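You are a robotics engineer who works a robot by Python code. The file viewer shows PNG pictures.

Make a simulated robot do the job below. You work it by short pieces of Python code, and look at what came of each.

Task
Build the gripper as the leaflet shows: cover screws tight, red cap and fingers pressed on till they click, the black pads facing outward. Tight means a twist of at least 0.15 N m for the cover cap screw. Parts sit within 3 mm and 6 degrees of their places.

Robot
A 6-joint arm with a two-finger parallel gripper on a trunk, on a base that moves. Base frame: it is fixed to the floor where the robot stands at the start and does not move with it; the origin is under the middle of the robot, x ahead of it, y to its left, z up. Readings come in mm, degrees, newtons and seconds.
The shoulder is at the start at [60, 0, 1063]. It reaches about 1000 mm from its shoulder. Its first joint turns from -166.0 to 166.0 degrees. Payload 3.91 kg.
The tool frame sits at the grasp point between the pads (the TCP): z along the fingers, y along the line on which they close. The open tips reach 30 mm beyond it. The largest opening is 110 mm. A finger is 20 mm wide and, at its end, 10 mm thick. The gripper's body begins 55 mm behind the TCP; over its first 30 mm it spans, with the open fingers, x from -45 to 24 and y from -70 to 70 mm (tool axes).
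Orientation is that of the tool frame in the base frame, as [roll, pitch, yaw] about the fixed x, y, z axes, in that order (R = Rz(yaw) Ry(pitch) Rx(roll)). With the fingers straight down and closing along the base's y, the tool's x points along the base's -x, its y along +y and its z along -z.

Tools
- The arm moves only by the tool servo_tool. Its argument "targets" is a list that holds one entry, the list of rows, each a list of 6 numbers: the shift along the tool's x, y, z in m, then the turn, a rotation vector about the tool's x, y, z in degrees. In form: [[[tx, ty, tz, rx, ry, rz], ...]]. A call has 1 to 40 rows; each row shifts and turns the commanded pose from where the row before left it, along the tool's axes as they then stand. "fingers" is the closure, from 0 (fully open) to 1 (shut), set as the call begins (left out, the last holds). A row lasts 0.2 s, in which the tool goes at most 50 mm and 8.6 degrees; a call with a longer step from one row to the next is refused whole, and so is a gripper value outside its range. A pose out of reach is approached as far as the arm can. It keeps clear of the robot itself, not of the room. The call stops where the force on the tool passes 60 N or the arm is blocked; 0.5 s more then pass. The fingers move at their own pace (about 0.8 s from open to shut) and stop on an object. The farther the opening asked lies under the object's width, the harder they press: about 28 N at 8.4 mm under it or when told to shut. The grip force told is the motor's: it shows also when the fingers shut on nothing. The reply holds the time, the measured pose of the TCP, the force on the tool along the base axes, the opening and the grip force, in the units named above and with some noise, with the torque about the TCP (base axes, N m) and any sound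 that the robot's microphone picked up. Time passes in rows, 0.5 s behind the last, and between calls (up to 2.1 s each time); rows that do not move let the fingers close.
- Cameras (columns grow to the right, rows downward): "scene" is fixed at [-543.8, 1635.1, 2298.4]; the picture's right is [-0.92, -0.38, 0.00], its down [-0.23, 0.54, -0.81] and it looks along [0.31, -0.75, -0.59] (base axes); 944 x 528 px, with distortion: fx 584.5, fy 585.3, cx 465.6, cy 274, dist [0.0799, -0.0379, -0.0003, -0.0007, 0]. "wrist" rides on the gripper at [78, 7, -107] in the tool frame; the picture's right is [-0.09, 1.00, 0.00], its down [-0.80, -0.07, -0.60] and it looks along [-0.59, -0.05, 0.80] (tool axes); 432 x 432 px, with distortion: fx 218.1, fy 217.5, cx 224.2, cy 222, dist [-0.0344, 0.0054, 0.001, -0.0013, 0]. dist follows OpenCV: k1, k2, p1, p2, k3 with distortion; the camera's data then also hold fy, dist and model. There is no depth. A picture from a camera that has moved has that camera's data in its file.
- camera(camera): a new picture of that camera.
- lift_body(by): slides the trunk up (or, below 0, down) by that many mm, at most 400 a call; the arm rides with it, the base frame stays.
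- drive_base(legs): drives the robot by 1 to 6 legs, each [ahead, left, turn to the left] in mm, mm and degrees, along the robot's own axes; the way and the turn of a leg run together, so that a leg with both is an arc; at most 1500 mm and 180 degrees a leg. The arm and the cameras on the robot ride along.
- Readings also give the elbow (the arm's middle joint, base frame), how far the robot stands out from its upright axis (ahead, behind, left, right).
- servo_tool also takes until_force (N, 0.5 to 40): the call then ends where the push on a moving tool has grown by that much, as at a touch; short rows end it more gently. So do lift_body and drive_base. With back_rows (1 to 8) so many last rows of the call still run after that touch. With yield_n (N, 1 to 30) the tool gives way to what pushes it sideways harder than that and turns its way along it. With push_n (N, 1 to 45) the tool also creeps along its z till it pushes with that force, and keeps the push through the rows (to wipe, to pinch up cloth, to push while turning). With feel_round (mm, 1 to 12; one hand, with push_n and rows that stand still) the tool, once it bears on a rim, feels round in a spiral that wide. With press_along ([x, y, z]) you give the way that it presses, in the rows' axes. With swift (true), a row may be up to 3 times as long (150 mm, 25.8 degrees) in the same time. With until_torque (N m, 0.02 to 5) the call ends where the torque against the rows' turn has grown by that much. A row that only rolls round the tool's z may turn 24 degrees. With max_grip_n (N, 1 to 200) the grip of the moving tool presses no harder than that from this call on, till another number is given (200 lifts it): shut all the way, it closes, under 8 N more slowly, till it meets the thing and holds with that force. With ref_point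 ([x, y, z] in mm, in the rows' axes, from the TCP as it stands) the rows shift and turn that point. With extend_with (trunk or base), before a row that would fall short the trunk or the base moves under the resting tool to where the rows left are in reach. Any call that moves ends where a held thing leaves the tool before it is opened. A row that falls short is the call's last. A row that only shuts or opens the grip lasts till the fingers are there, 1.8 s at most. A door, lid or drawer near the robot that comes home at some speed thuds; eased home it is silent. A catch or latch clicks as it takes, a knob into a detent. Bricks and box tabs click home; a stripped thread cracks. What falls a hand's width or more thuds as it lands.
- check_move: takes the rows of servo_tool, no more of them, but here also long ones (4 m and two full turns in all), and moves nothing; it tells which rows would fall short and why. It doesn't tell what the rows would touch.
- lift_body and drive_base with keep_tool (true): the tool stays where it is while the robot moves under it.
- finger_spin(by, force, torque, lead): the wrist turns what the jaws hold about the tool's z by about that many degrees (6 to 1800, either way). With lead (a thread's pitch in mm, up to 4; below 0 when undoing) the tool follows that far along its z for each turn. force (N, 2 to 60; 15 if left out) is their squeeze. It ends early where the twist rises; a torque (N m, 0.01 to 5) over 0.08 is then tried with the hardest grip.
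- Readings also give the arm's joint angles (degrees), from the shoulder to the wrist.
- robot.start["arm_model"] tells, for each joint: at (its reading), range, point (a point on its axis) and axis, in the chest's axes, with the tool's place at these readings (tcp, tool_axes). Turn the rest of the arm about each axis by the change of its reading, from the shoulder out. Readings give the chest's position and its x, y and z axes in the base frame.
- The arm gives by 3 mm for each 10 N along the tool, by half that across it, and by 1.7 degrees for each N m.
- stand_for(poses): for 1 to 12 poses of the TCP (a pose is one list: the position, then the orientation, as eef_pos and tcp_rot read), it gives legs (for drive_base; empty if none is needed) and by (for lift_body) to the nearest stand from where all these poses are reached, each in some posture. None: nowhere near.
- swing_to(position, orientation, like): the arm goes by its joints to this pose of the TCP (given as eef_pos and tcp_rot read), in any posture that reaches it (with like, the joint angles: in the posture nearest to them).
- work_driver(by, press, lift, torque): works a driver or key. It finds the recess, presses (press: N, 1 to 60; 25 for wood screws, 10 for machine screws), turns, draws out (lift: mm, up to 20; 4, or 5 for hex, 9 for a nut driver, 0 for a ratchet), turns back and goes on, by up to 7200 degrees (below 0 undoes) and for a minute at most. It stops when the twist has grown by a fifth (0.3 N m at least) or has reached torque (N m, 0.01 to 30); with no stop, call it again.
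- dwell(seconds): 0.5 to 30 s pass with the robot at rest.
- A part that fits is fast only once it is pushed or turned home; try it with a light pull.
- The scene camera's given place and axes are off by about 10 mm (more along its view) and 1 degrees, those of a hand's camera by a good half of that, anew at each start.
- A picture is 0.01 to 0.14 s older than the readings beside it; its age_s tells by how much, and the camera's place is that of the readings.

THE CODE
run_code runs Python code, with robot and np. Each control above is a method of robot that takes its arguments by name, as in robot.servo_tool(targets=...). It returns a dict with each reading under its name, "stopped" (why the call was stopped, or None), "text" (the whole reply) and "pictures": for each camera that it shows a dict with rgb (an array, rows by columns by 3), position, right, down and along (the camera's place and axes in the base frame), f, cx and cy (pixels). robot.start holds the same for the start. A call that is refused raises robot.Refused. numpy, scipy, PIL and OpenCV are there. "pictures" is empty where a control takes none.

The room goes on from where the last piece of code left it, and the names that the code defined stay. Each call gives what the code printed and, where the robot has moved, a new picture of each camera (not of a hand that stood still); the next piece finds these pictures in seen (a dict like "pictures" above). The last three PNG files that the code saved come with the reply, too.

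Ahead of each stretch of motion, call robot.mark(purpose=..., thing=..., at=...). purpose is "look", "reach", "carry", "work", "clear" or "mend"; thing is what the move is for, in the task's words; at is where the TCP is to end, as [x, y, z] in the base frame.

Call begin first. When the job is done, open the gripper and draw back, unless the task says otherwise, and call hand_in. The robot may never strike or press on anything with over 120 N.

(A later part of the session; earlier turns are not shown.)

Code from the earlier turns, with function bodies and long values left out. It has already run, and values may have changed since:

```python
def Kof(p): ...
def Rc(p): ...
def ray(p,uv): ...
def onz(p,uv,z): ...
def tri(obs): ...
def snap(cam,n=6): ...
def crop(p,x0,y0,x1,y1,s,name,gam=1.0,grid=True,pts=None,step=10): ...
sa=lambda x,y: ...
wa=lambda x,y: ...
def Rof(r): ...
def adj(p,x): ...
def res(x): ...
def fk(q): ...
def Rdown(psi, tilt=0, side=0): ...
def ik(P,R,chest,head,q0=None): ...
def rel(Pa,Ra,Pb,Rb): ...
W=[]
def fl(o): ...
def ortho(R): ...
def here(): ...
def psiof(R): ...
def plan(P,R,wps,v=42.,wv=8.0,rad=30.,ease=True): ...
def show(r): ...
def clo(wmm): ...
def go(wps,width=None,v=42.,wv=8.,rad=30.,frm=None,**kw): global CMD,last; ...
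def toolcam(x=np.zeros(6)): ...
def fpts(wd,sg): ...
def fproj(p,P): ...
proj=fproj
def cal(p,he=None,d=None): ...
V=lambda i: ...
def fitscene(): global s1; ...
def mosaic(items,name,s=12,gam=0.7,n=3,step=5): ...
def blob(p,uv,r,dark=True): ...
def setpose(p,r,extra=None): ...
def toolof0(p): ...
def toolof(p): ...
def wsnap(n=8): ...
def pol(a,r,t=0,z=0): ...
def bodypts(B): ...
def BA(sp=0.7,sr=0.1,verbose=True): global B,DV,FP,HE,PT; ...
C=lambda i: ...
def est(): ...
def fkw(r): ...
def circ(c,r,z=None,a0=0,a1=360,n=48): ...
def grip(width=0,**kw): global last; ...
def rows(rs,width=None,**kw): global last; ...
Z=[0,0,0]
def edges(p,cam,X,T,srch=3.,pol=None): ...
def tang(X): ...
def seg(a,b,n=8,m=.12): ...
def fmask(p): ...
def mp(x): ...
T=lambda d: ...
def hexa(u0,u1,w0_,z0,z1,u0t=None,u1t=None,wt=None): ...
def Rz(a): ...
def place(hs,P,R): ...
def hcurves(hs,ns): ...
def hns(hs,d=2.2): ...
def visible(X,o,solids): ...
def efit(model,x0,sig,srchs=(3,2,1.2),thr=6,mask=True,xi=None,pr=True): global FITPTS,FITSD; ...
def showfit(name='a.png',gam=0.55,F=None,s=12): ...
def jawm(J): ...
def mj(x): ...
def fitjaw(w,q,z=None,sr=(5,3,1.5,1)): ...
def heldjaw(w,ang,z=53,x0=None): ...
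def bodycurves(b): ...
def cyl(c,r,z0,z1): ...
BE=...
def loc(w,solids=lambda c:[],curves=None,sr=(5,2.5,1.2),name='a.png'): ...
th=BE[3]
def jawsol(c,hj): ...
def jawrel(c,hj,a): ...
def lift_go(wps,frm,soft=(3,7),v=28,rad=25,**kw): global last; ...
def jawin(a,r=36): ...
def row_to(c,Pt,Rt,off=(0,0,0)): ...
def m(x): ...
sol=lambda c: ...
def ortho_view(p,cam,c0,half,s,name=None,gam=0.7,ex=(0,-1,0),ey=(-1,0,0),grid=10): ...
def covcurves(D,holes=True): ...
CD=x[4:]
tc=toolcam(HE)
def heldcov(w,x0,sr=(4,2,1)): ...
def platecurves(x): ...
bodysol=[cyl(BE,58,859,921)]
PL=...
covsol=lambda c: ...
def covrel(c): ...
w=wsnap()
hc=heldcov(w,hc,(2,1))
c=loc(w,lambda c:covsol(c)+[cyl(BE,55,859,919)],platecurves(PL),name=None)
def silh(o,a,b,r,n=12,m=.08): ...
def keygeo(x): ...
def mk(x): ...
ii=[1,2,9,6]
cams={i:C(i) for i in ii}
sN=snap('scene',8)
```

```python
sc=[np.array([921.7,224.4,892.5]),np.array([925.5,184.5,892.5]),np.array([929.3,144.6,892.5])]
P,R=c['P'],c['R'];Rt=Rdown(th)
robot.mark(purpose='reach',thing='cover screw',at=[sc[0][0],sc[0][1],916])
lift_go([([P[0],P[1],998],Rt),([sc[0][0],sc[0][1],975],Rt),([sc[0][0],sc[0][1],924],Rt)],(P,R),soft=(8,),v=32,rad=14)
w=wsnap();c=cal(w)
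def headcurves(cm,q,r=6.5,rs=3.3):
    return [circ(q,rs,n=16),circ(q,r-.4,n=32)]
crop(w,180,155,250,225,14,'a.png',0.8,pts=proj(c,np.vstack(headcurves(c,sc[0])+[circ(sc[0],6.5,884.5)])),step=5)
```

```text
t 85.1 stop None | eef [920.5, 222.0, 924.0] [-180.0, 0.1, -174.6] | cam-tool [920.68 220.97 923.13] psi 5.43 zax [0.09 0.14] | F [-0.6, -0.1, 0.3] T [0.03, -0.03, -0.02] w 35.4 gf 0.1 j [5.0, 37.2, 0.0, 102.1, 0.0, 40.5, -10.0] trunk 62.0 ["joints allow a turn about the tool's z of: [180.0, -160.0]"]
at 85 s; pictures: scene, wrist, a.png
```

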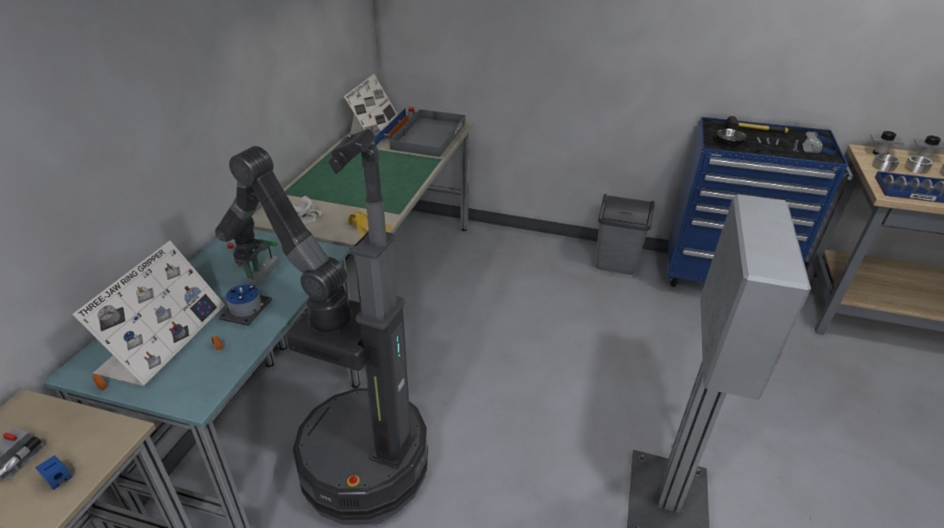

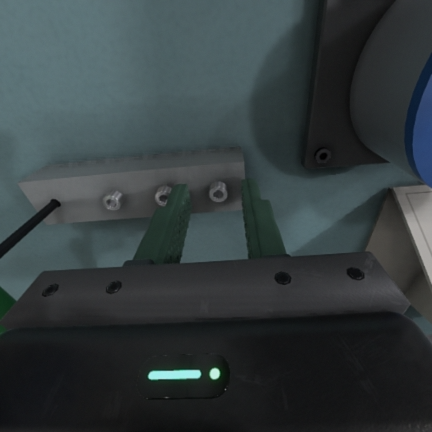

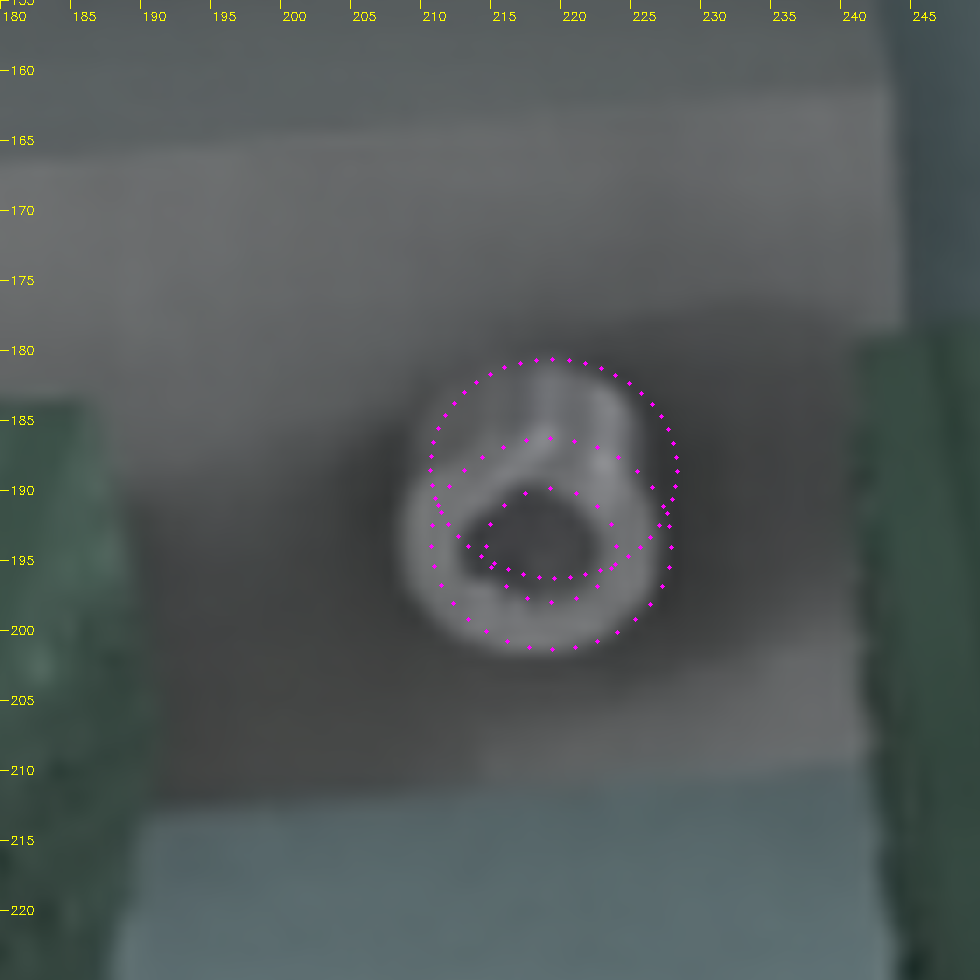

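```python
c=loc(w,lambda c:bodysol,platecurves(PL),name=None)
q=onz(c,(217.7,193.6),892.5);print(q,c['R'].T@(q-c['P']))
print('blk',tri([(C(2),(210.7,84.3)),(c,(243.7,161.3))]),tri([(C(2),(60.3,122)),(c,(18.5,183))]))
d=c['R'].T@(q-c['P'])
rows([[d[0],d[1]*.9,4],[0,0,d[2]-23.3-4]],width=24)
w=wsnap()
def headfit(w,z,x0=(0,0),sr=(3,1.5,1)):
    def m(x):
        q=[x[0],x[1],z];return [(w,tc,[circ(q,3.25,n=20),circ([x[0],x[1],z+.5],6.35,None,100,260,16)])]
    x=efit(m,x0,[2,2],srchs=sr,pr=False);print('head in tool',x,z);return np.array([x[0],x[1],z])
c=loc(w,lambda c:bodysol,platecurves(PL),name=None)
hs_=headfit(w,c['P'][2]-892.5);showfit(s=20,gam=.8)
```

```text
fit [ 0.   -0.01  0.03 -0.34 -0.02  0.61] sd [0.08 0.08 0.06 0.38 0.39 0.91] n 33 rms px 0.13
pose [920.25 221.47 924.17] psi 5.44 tilt [0.1  0.08]
[921.39 223.19 892.5 ] [-1.24  1.57 31.68]
blk (array([899.17, 242.56, 885.61]), [1.78, 1.78]) (array([916.36,  75.32, 885.29]), [0.34, 0.34])
t 86.0 stop None | eef [922.0, 224.3, 916.2] [-180.0, 0.1, -174.6] | cam-tool [922.31 223.85 915.85] psi 5.43 zax [0.11 0.13] | F [1.0, 0.4, 0.0] T [0.0, 0.0, -0.04] w 24.5 gf 0.1 j [4.7, 38.3, 0.0, 102.1, 0.0, 39.5, -9.6] trunk 62.0 ["joints allow a turn about the tool's z of: [180.0, -160.0]"]
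fit [ 0.   -0.01  0.02 -0.36 -0.14  0.55] sd [0.08 0.08 0.07 0.37 0.39 0.88] n 31 rms px 0.15
pose [921.8  223.93 916.57] psi 5.44 tilt [0.11 0.07]
head in tool [-0.22 -0.88] 24.07382669260778
at 86 s; pictures: scene, wrist, a.png
```

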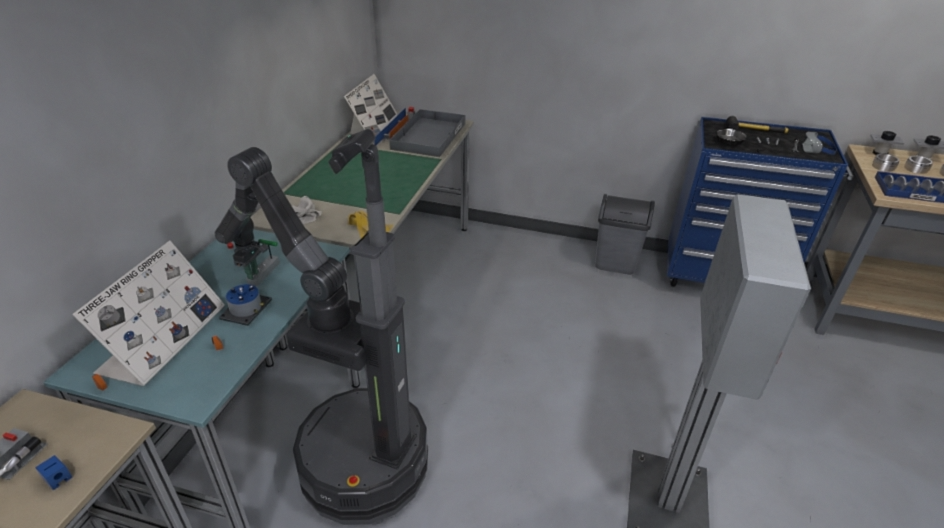

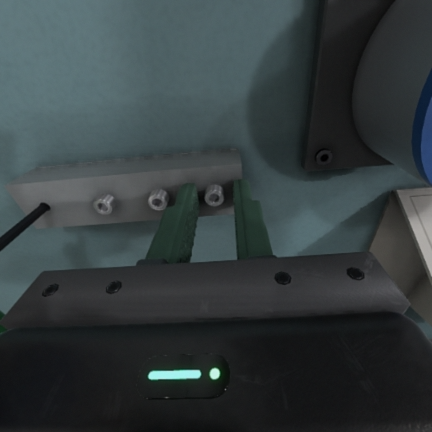

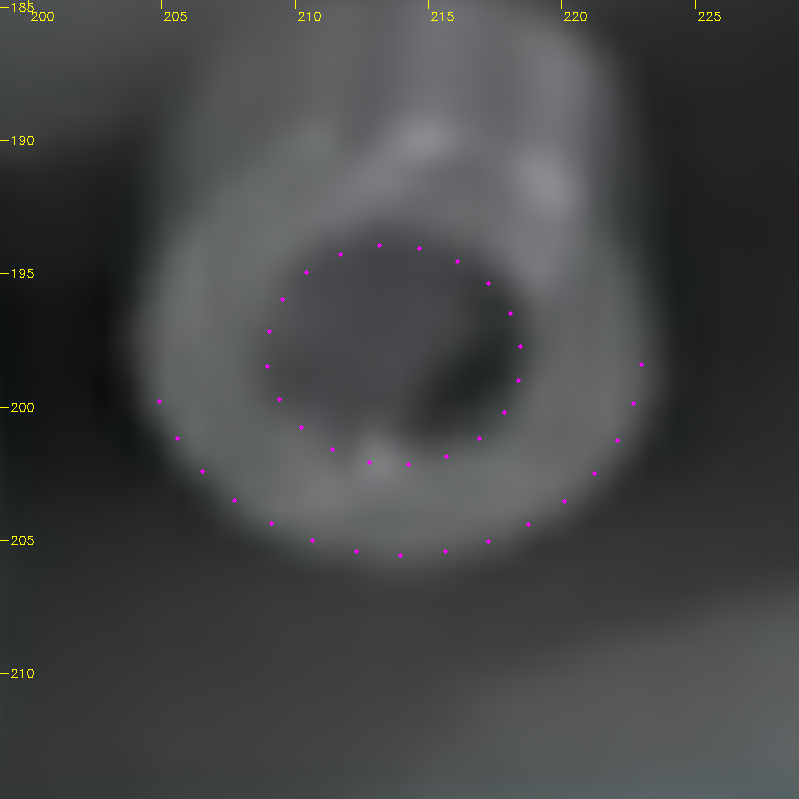

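```python
rows([[0,-0.7,0.4],Z,Z,Z],width=0)
ZC=BE[2]+5.3
holes=[np.r_[BE[:2],ZC]+pol(th+k,BE[4]) for k in(180,-60,60)]
H=holes[0]
robot.mark(purpose='carry',thing='cover screw',at=[H[0],H[1],965])
P,R=est()
lift_go([([P[0]-10,P[1]+12,1000],Rt),([H[0],H[1],1012],Rt),([H[0],H[1],988],Rt)],(P,R),soft=(3,6,9,12),v=30,rad=20)
w=wsnap()
cvs2=platecurves(PL)+place(covcurves(CD)[:1]+[circ(pol(a,CD[4]),CD[5],n=14) for a in(60,180,300)],np.r_[BE[:2],ZC],Rz(th))
asol=lambda c:[cyl(BE,55,859,ZC-.5),cyl(BE,16,ZC,938),cyl(BE,7,ZC,953)]
c=loc(w,asol,cvs2,name='b.png')
hs_=headfit(w,23.6)
crop(w,180,140,250,215,14,'a.png',0.8,pts=proj(tc,np.vstack([circ(hs_,4,z,-90,90,9) for z in(43.6,47.6,51.6)])),step=5)
print('hole in tool',c['R'].T@(H-c['P']))
```

```text
t 87.4 stop None | eef [922.2, 223.6, 914.4] [-180.0, 0.0, -174.6] | cam-tool [923.21 223.55 915.13] psi 5.47 zax [-0.06  0.2 ] | F [0.1, -1.1, 0.0] T [0.02, 0.01, 0.03] w 11.6 gf 27.8 j [4.7, 38.4, 0.0, 102.0, 0.0, 39.4, -9.7] trunk 62.0 ['mean force: [0.28, 0.33, -0.1]', "joints allow a turn about the tool's z of: [180.0, -160.0]"]
t 90.7 stop None | eef [808.3, 364.6, 988.5] [-180.0, -0.1, -174.7] | cam-tool [807.74 364.71 987.82] psi 5.41 zax [0.01 0.12] | F [0.0, 0.1, -0.1] T [0.0, -0.06, -0.01] w 11.6 gf 28.2 j [-20.2, 17.5, 0.0, 118.5, 0.0, 43.9, 15.3] trunk 62.0 ["joints allow a turn about the tool's z of: [150.0, -180.0]"]
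fit [-0.03 -0.    0.06  1.06 -0.32 -0.13] sd [0.06 0.07 0.06 0.16 0.13 0.16] n 114 rms px 0.20
pose [809.08 364.33 988.03] psi 5.42 tilt [-0.04  0.02]
head in tool [0.7  0.28] 23.6
hole in tool [-0.03 -0.77 62.91]
at 91 s; pictures: scene, wrist, b.png, a.png
```

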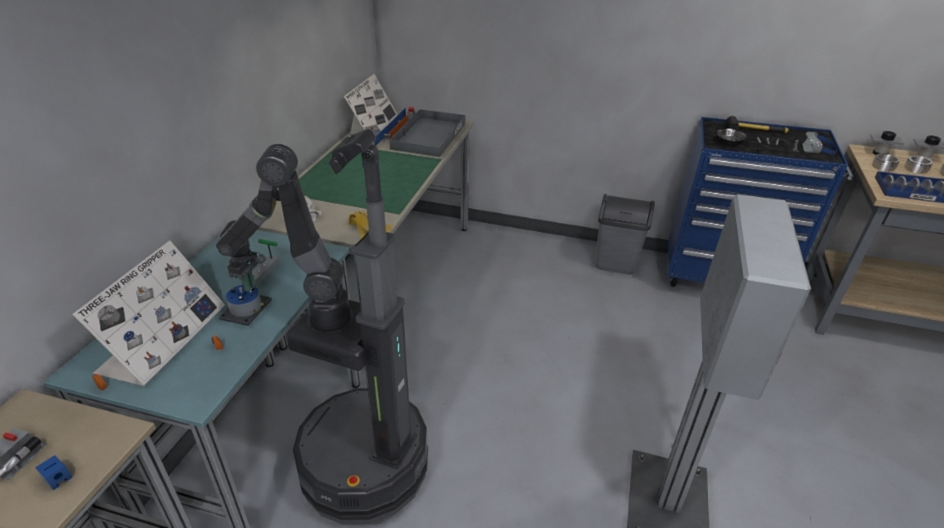

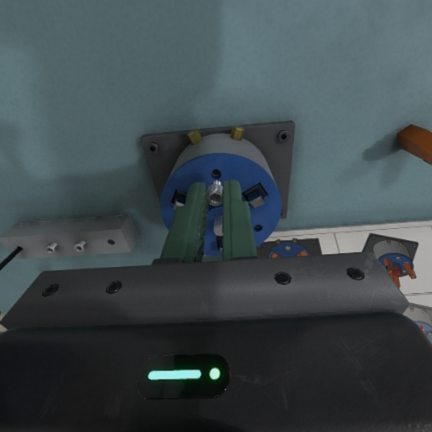

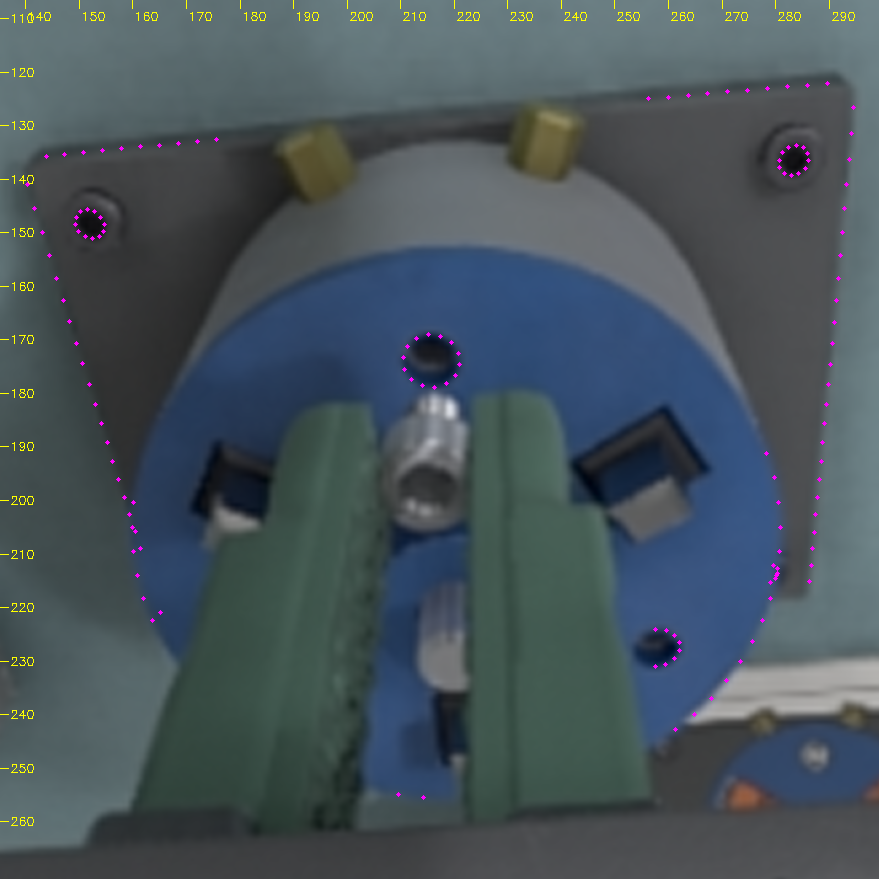

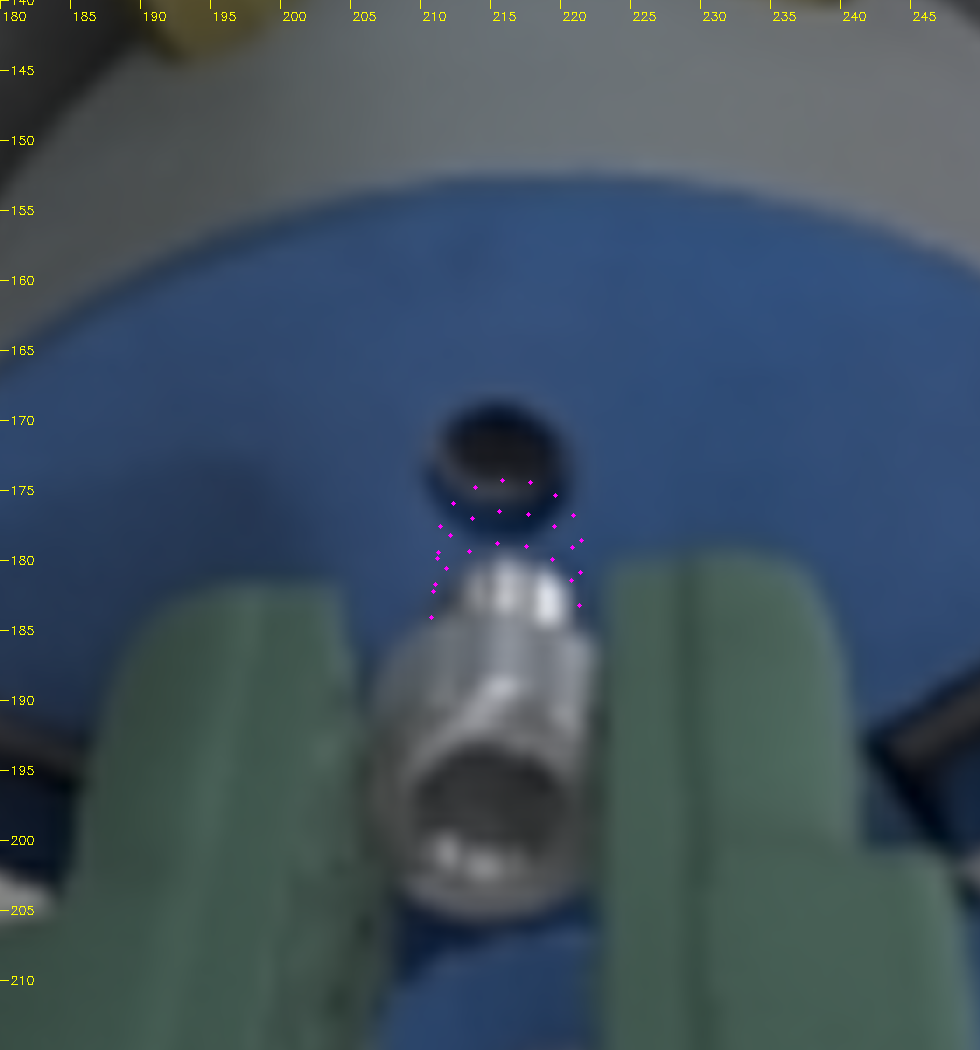

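```python
tip=np.array([0.5,0.2,43.6])
def tiprel(w,H,tip,name=None):
    c=loc(w,asol,cvs2,name=name);d=c['R'].T@(H-c['P'])-tip;print('hole - tip (tool axes)',d);return c,d
d=c['R'].T@(H-c['P'])-tip
rows([[d[0],d[1],10],[0,0,d[2]-11.8]])
w=wsnap();c,d=tiprel(w,H,tip)
rows([[d[0]*.8,d[1]*.8,0.8]]+[[0,0,1.5]]*8,until_force=4)
w=wsnap();c,d=tiprel(w,H,tip);headfit(w,23.6)
crop(w,170,150,260,230,12,'a.png',0.8,pts=proj(c,circ(H,CD[5],n=16)),step=5)
```

```text
t 91.3 stop None | eef [809.7, 363.9, 971.6] [180.0, 0.1, -174.6] | cam-tool [809.48 363.26 971.85] psi 5.46 zax [0.04 0.11] | F [0.1, -0.2, 0.0] T [0.0, 0.01, 0.01] w 11.6 gf 28.2 j [-20.1, 20.3, 0.0, 119.4, 0.0, 40.3, 15.1] trunk 62.0 ["joints allow a turn about the tool's z of: [150.0, -180.0]"]
fit [-0.04  0.01  0.02  0.51  0.5  -0.65] sd [0.06 0.07 0.05 0.15 0.13 0.15] n 106 rms px 0.22
pose [810.1  364.08 971.08] psi 5.45 tilt [0.05 0.02]
hole - tip (tool axes) [ 0.55 -0.6   2.36]
t 93.4 stop stopped in row 8: the force on the tool changed by as much as was asked; the commanded pose now lies on the row's line, as far along as the tool got | eef [808.2, 361.8, 962.8] [180.0, 0.2, -174.6] | cam-tool [809.38 363.08 963.05] psi 5.33 zax [0.04 0.16] | F [1.5, -0.2, 0.9] T [-0.02, -0.09, -0.02] w 11.6 gf 27.5 j [-20.1, 21.4, 0.0, 120.2, -0.1, 38.2, 15.2] trunk 62.0 ["joints allow a turn about the tool's z of: [150.0, -180.0]", "stopped in row 8: the force on the tool changed by as much as was asked; the commanded pose now lies on the row's line, as far along as the tool got"]
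fit [-0.02  0.05  0.07  0.02  1.07 -0.6 ] sd [0.06 0.07 0.05 0.13 0.12 0.14] n 116 rms px 0.19
pose [808.81 363.5  962.33] psi 5.43 tilt [0.07 0.07]
hole - tip (tool axes) [-0.79 -0.18 -6.39]
head in tool [0.31 0.15] 23.6
at 93 s; pictures: scene, wrist, a.png
```

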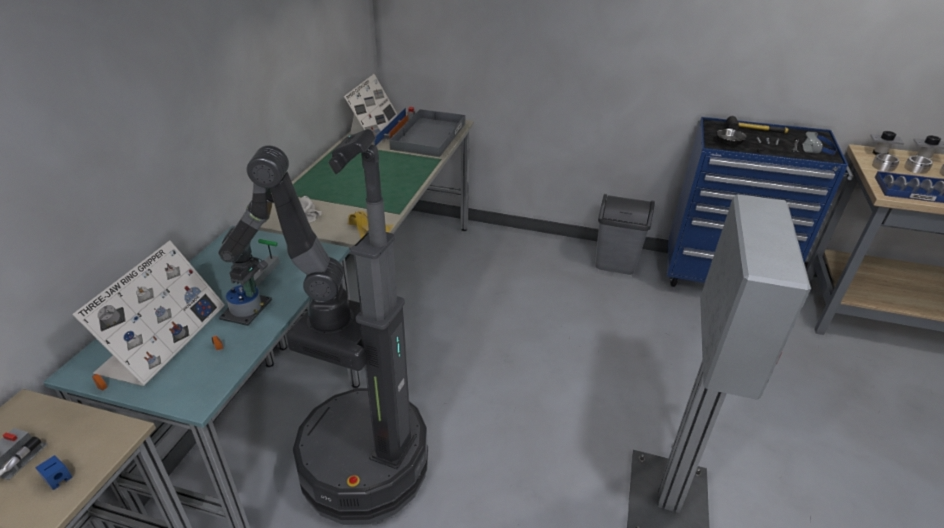

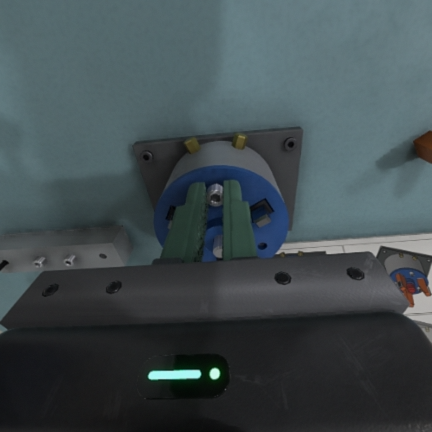

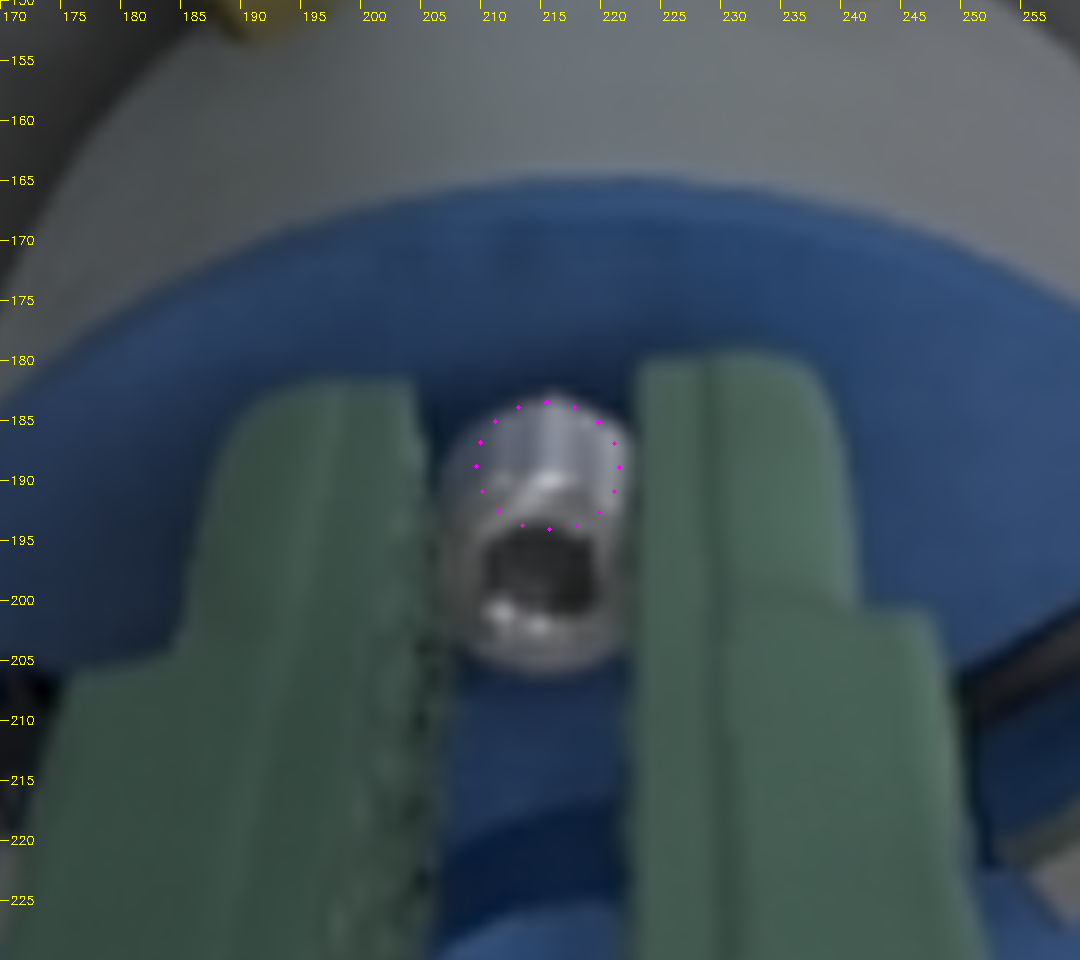

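```python
robot.mark(purpose='work',thing='cover screw',at=[H[0],H[1],957])
last=robot.finger_spin(by=1800,lead=1.25,torque=0.25);show(last)
w=wsnap();c=loc(w,asol,cvs2,name=None)
crop(w,170,150,260,230,12,'a.png',0.8,pts=proj(c,np.vstack([circ(H+[0,0,8],3.25,n=16),circ(H+[0,0,7.5],6.4,n=24)])),step=5)
```

```text
t 163.5 stop it turns too hard, or the strokes slip, at about 0.21 N m | eef [809.2, 363.9, 958.7] [-179.4, 0.4, -139.3] | cam-tool [809.24 362.55 958.72] psi 40.76 zax [ 0.58 -0.04] | F [0.6, 0.4, 0.1] T [0.0, 0.01, -0.02] w 20.1 gf 0.0 j [-20.4, 22.0, 0.0, 120.7, -0.6, 36.8, -19.3] trunk 62.0 ['mean force: [-0.25, -0.58, 0.64]', 'fingers rolled: 1508.0', 'strokes: 12', 'stopped: it turns too hard, or the strokes slip, at about 0.21 N m']
fit [-0.1  -0.01 -0.03 -0.22  1.02 -0.45] sd [0.06 0.07 0.05 0.15 0.11 0.14] n 113 rms px 0.24
pose [809.   364.25 958.26] psi 40.70 tilt [ 0.65 -0.21]
at 164 s; pictures: scene, wrist, a.png
```

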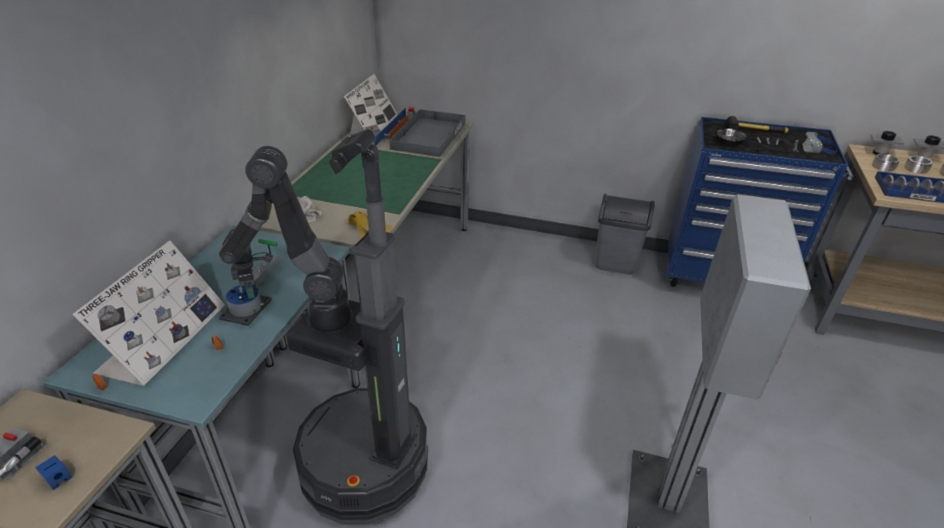

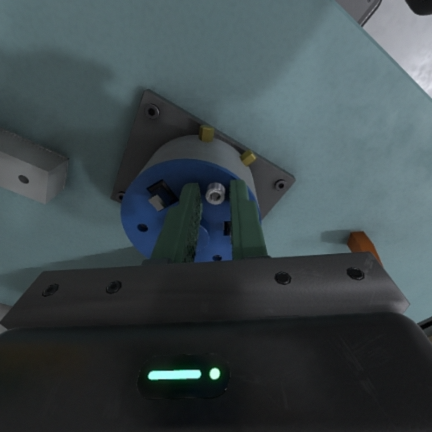

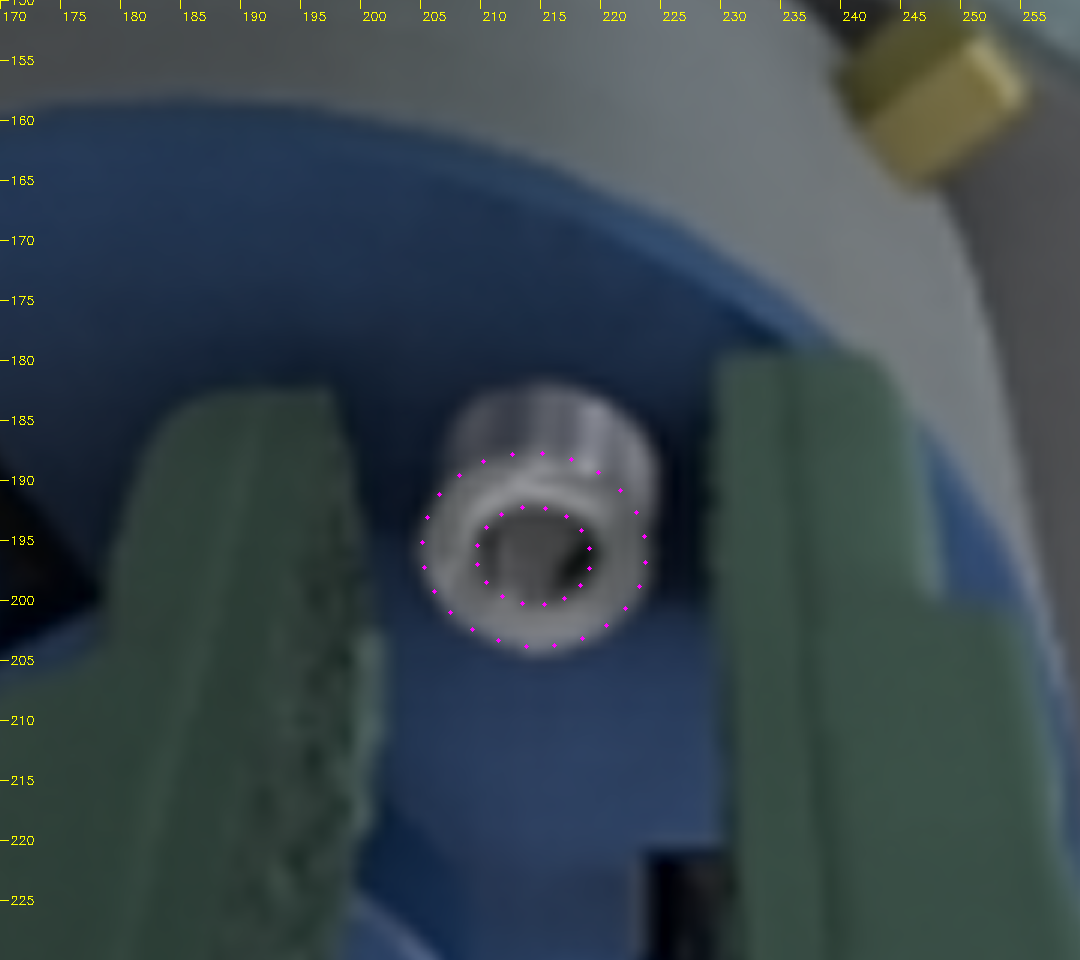

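```python
cB=C(37)
sc[1]=onz(cB,(156.2,202),892.5);sc[2]=onz(cB,(101.7,206.5),892.5);print(W[37]['P0'],sc)
P,R=c['P'],c['R'];Rt=Rdown(35)
s_=sc[1]
robot.mark(purpose='reach',thing='cover screw',at=[s_[0],s_[1],916])
lift_go([([P[0],P[1],992],Rdown(40)),([s_[0],s_[1],978],Rt),([s_[0],s_[1],925],Rt)],(P,R),soft=(8,),v=32,rad=14,fingers=clo(24))
w=wsnap();c=loc(w,lambda c:bodysol,platecurves(PL),name='b.png')
d=c['R'].T@(s_-c['P']);print(d)
hs_=headfit(w,d[2],d[:2]);showfit(s=20,gam=.8)
```

```text
[922.16 224.08 916.02] [array([921.7, 224.4, 892.5]), array([925.43, 183.29, 892.5 ]), array([929.22, 143.93, 892.5 ])]
t 166.8 stop None | eef [926.7, 180.4, 925.4] [-179.9, 0.1, -144.7] | cam-tool [929.36 180.53 924.53] psi 35.31 zax [-0.07  0.03] | F [-0.5, -1.1, -0.7] T [0.01, 0.03, 0.0] w 24.3 gf 0.0 j [10.3, 38.6, 0.0, 99.0, -0.1, 42.4, -45.1] trunk 62.0 ["joints allow a turn about the tool's z of: [210.0, -120.0]"]
fit [ 0.01 -0.02  0.04 -0.87 -0.55  0.28] sd [0.08 0.07 0.07 0.33 0.73 0.83] n 35 rms px 0.12
pose [927.16 179.92 925.25] psi 35.35 tilt [0.05 0.01]
[-0.51  3.76 32.74]
head in tool [-0.4   2.77] 32.74405511567645
at 167 s; pictures: scene, wrist, b.png, a.png
```

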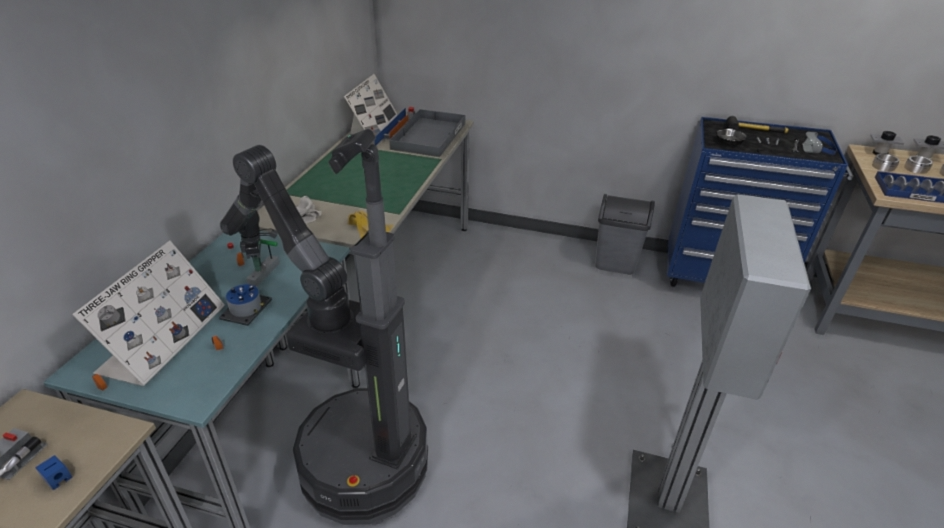

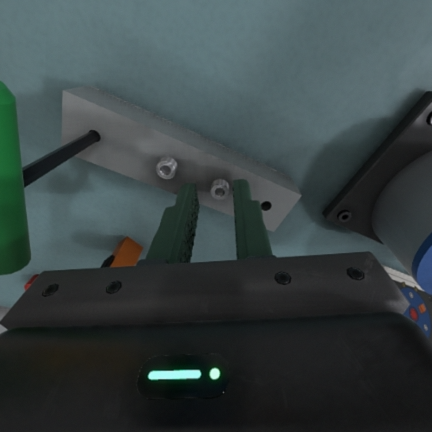

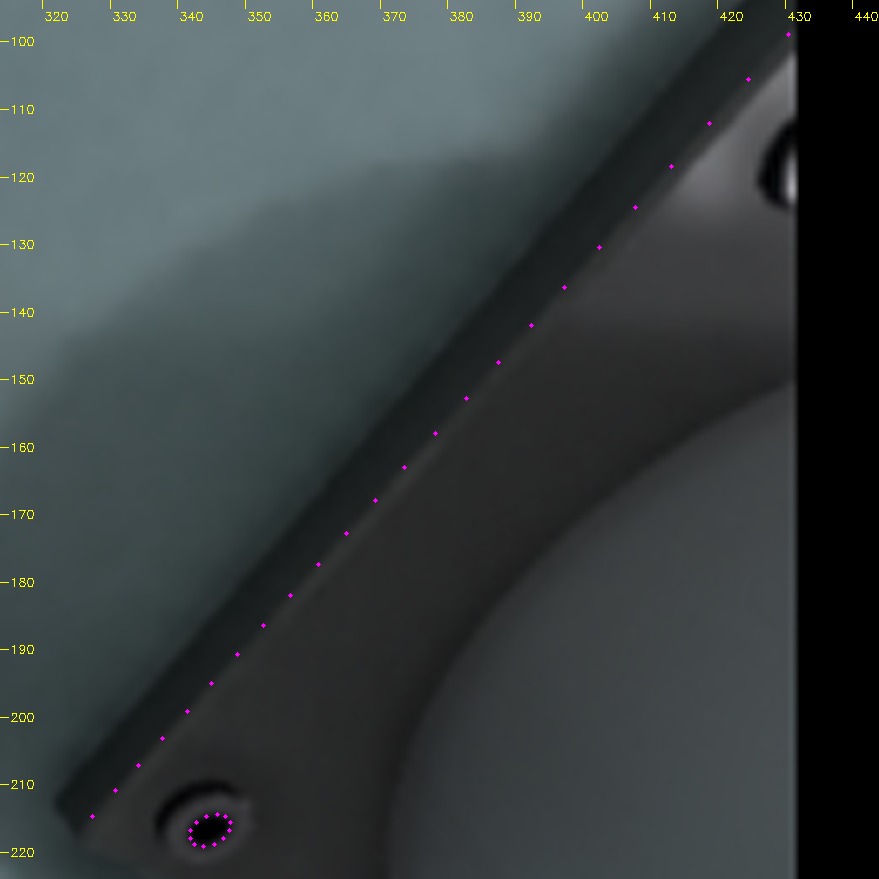

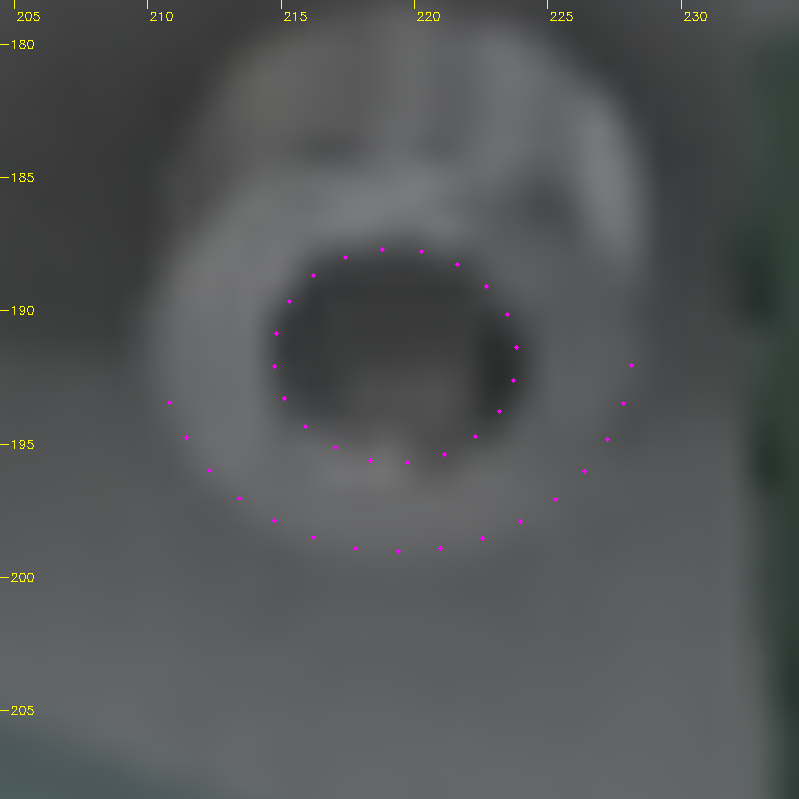

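```python
iK=w['i']
rows([[hs_[0],hs_[1]*.9,4.5],[0,0,hs_[2]-23.4-4.5]])
grip(0)
w=wsnap();c=loc(w,lambda c:bodysol,platecurves(PL),name=None);zh=c['P'][2]-892.5
H=holes[1]
robot.mark(purpose='carry',thing='cover screw',at=[H[0],H[1],962])
P,R=est()
lift_go([([P[0]-5,P[1]+12,992],Rt),([H[0],H[1],1000],Rt),([H[0],H[1],975],Rt)],(P,R),soft=(3,6,9),v=30,rad=20)
w=wsnap();hs_=headfit(w,zh);tip=hs_+[0,0,20]
c,d=tiprel(w,H,tip,'b.png')
crop(w,180,140,250,215,14,'a.png',0.8,pts=np.vstack([proj(tc,circ(tip,4,None,-90,90,9)),proj(c,circ(H,CD[5],n=16))]),step=5)
```

```text
t 167.7 stop None | eef [924.7, 184.4, 916.9] [-180.0, 0.0, -144.7] | cam-tool [924.98 184.91 915.82] psi 35.39 zax [-0.08  0.02] | F [-0.2, 0.0, -0.9] T [0.04, -0.03, -0.04] w 24.3 gf 0.0 j [9.8, 39.3, 0.0, 99.8, -0.1, 40.8, -44.5] trunk 62.0 ["joints allow a turn about the tool's z of: [210.0, -120.0]"]
t 168.3 stop None | eef [926.1, 184.8, 917.5] [-179.9, 0.0, -144.7] | cam-tool [925.99 183.95 917.46] psi 35.39 zax [-0.02 -0.01] | F [0.8, -1.4, 1.9] T [-0.01, -0.02, 0.01] w 11.8 gf 27.4 j [9.8, 39.3, 0.0, 99.8, -0.2, 40.9, -44.5] trunk 62.0 ['mean force: [0.81, -0.65, 0.97]', "joints allow a turn about the tool's z of: [210.0, -120.0]"]
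fit [ 0.   -0.01  0.03 -0.94 -0.44  0.19] sd [0.08 0.07 0.07 0.34 0.73 0.81] n 34 rms px 0.11
pose [925.11 183.93 917.67] psi 35.37 tilt [ 0.03 -0.04]
t 171.1 stop None | eef [871.4, 336.2, 975.2] [179.9, -0.1, -145.1] | cam-tool [871.03 336.67 974.67] psi 34.87 zax [-0.2   0.01] | F [-0.3, -0.2, 0.0] T [0.01, 0.0, -0.02] w 11.8 gf 28.6 j [-12.4, 25.6, 0.0, 109.9, -0.1, 44.6, -21.9] trunk 62.0 ["joints allow a turn about the tool's z of: [190.0, -150.0]"]
head in tool [0.05 0.21] 25.17413545689226
fit [-0.14 -0.03 -0.08  1.47  0.34 -0.43] sd [0.06 0.06 0.04 0.13 0.11 0.13] n 137 rms px 0.24
pose [872.68 336.78 974.51] psi 34.81 tilt [-0.14 -0.12]
hole - tip (tool axes) [ 1.49 -1.33  4.22]
at 171 s; pictures: scene, wrist, b.png, a.png
```

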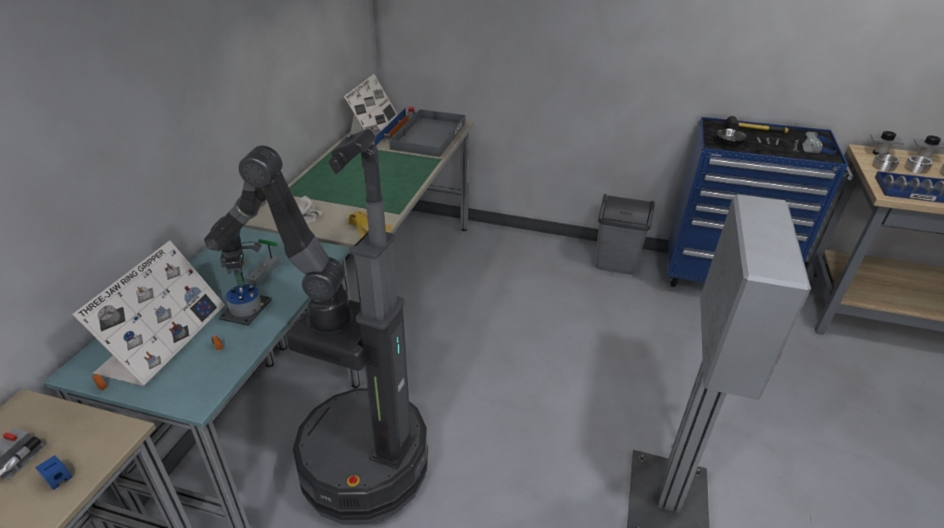

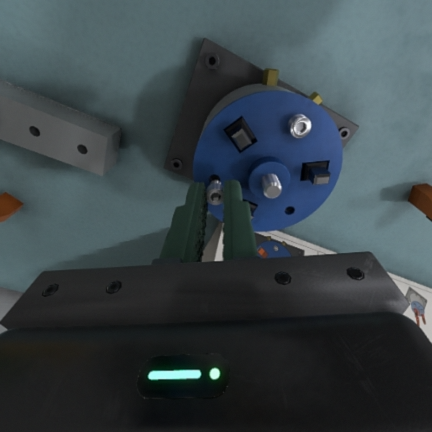

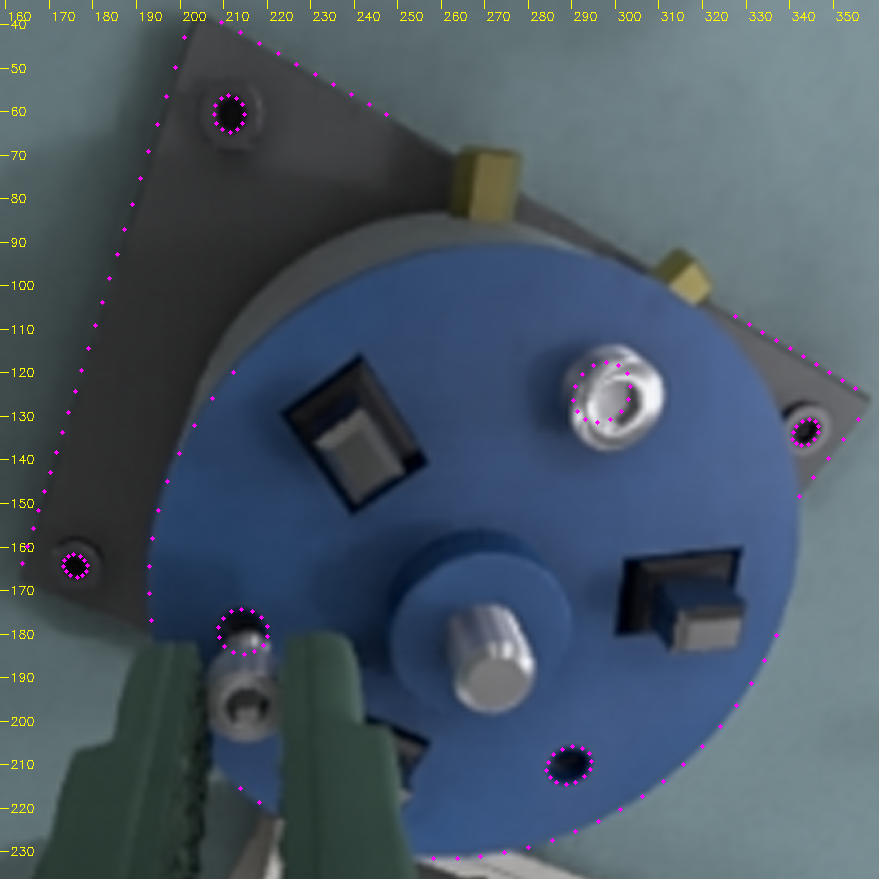

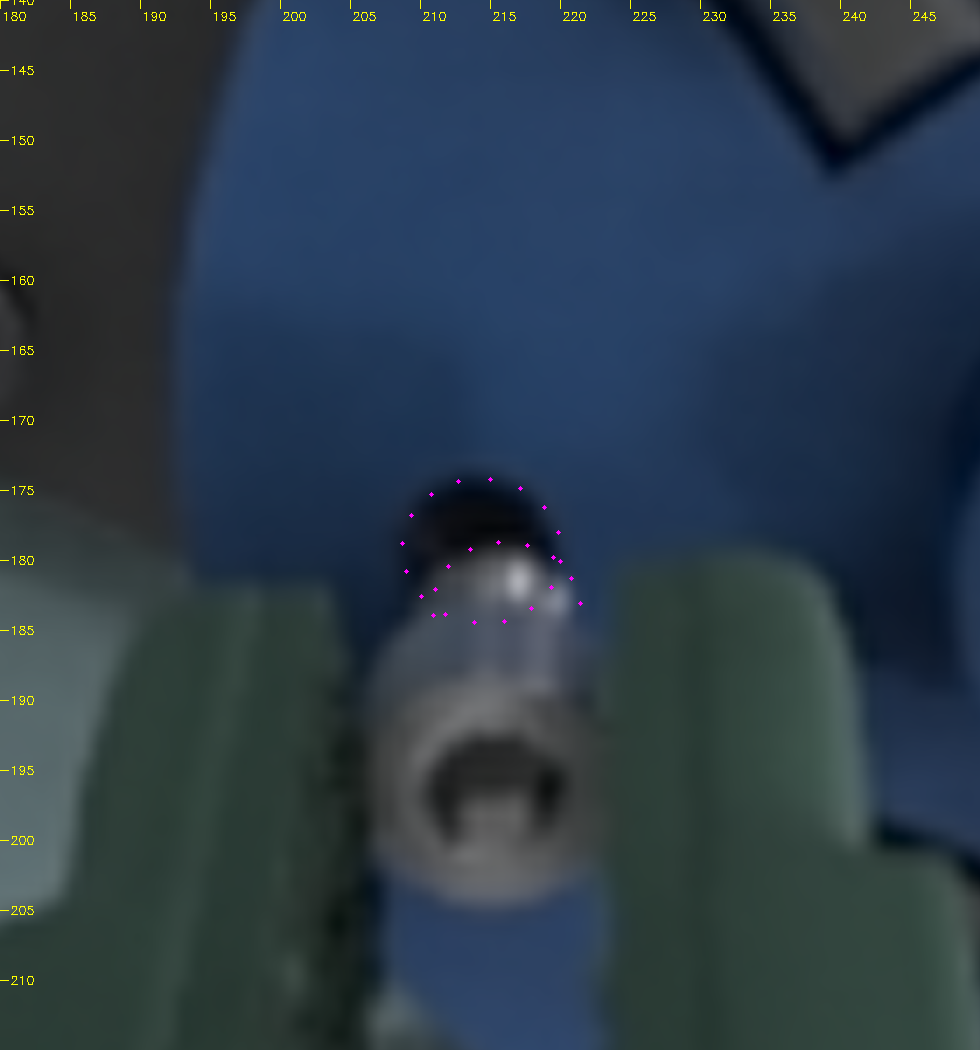

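```python
cvs2=platecurves(PL)+place(covcurves(CD)[:1]+[circ(pol(a,CD[4]),CD[5],n=14) for a in(60,)],np.r_[BE[:2],ZC],Rz(th))
rows([[d[0]*.9,d[1]*.9,2.8]])
w=wsnap();c,d=tiprel(w,H,tip)
rows([[d[0]*.7,d[1]*.7,0.8]]+[[0,0,1.5]]*8,until_force=4)
w=wsnap();c,d=tiprel(w,H,tip);headfit(w,zh)
crop(w,170,150,260,230,12,'a.png',0.8,pts=proj(c,circ(H,CD[5],n=16)),step=5)
```

```text
t 171.6 stop None | eef [871.9, 336.3, 972.7] [179.9, -0.1, -145.1] | cam-tool [871.34 334.82 972.84] psi 34.94 zax [-0.22 -0.01] | F [-0.5, -0.6, 0.1] T [-0.01, 0.01, -0.01] w 11.8 gf 28.2 j [-12.2, 25.9, 0.0, 110.0, -0.1, 44.2, -22.1] trunk 62.0 ["joints allow a turn about the tool's z of: [190.0, -150.0]"]
fit [-0.11 -0.04 -0.11  0.87 -0.15 -0.42] sd [0.07 0.07 0.04 0.15 0.14 0.13] n 116 rms px 0.21
pose [872.49 335.41 972.35] psi 34.81 tilt [-0.14 -0.1 ]
hole - tip (tool axes) [ 0.57 -0.32  2.06]
t 173.6 stop stopped in row 7: the force on the tool changed by as much as was asked; the commanded pose now lies on the row's line, as far along as the tool got | eef [870.8, 334.2, 964.2] [179.9, -0.1, -145.1] | cam-tool [872.23 334.75 963.12] psi 34.86 zax [-0.04 -0.05] | F [1.6, 1.0, 2.0] T [-0.02, 0.0, -0.02] w 11.8 gf 27.9 j [-12.1, 27.0, 0.0, 110.5, -0.1, 42.6, -22.2] trunk 62.0 ["joints allow a turn about the tool's z of: [190.0, -150.0]", "stopped in row 7: the force on the tool changed by as much as was asked; the commanded pose now lies on the row's line, as far along as the tool got"]
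fit [-0.11 -0.03 -0.08  0.49  0.34  0.22] sd [0.06 0.07 0.04 0.14 0.12 0.13] n 112 rms px 0.22
pose [872.01 334.82 963.88] psi 34.81 tilt [-0.06 -0.12]
hole - tip (tool axes) [-0.1  -0.07 -6.41]
head in tool [0.14 0.21] 25.17413545689226
at 174 s; pictures: scene, wrist, a.png
```

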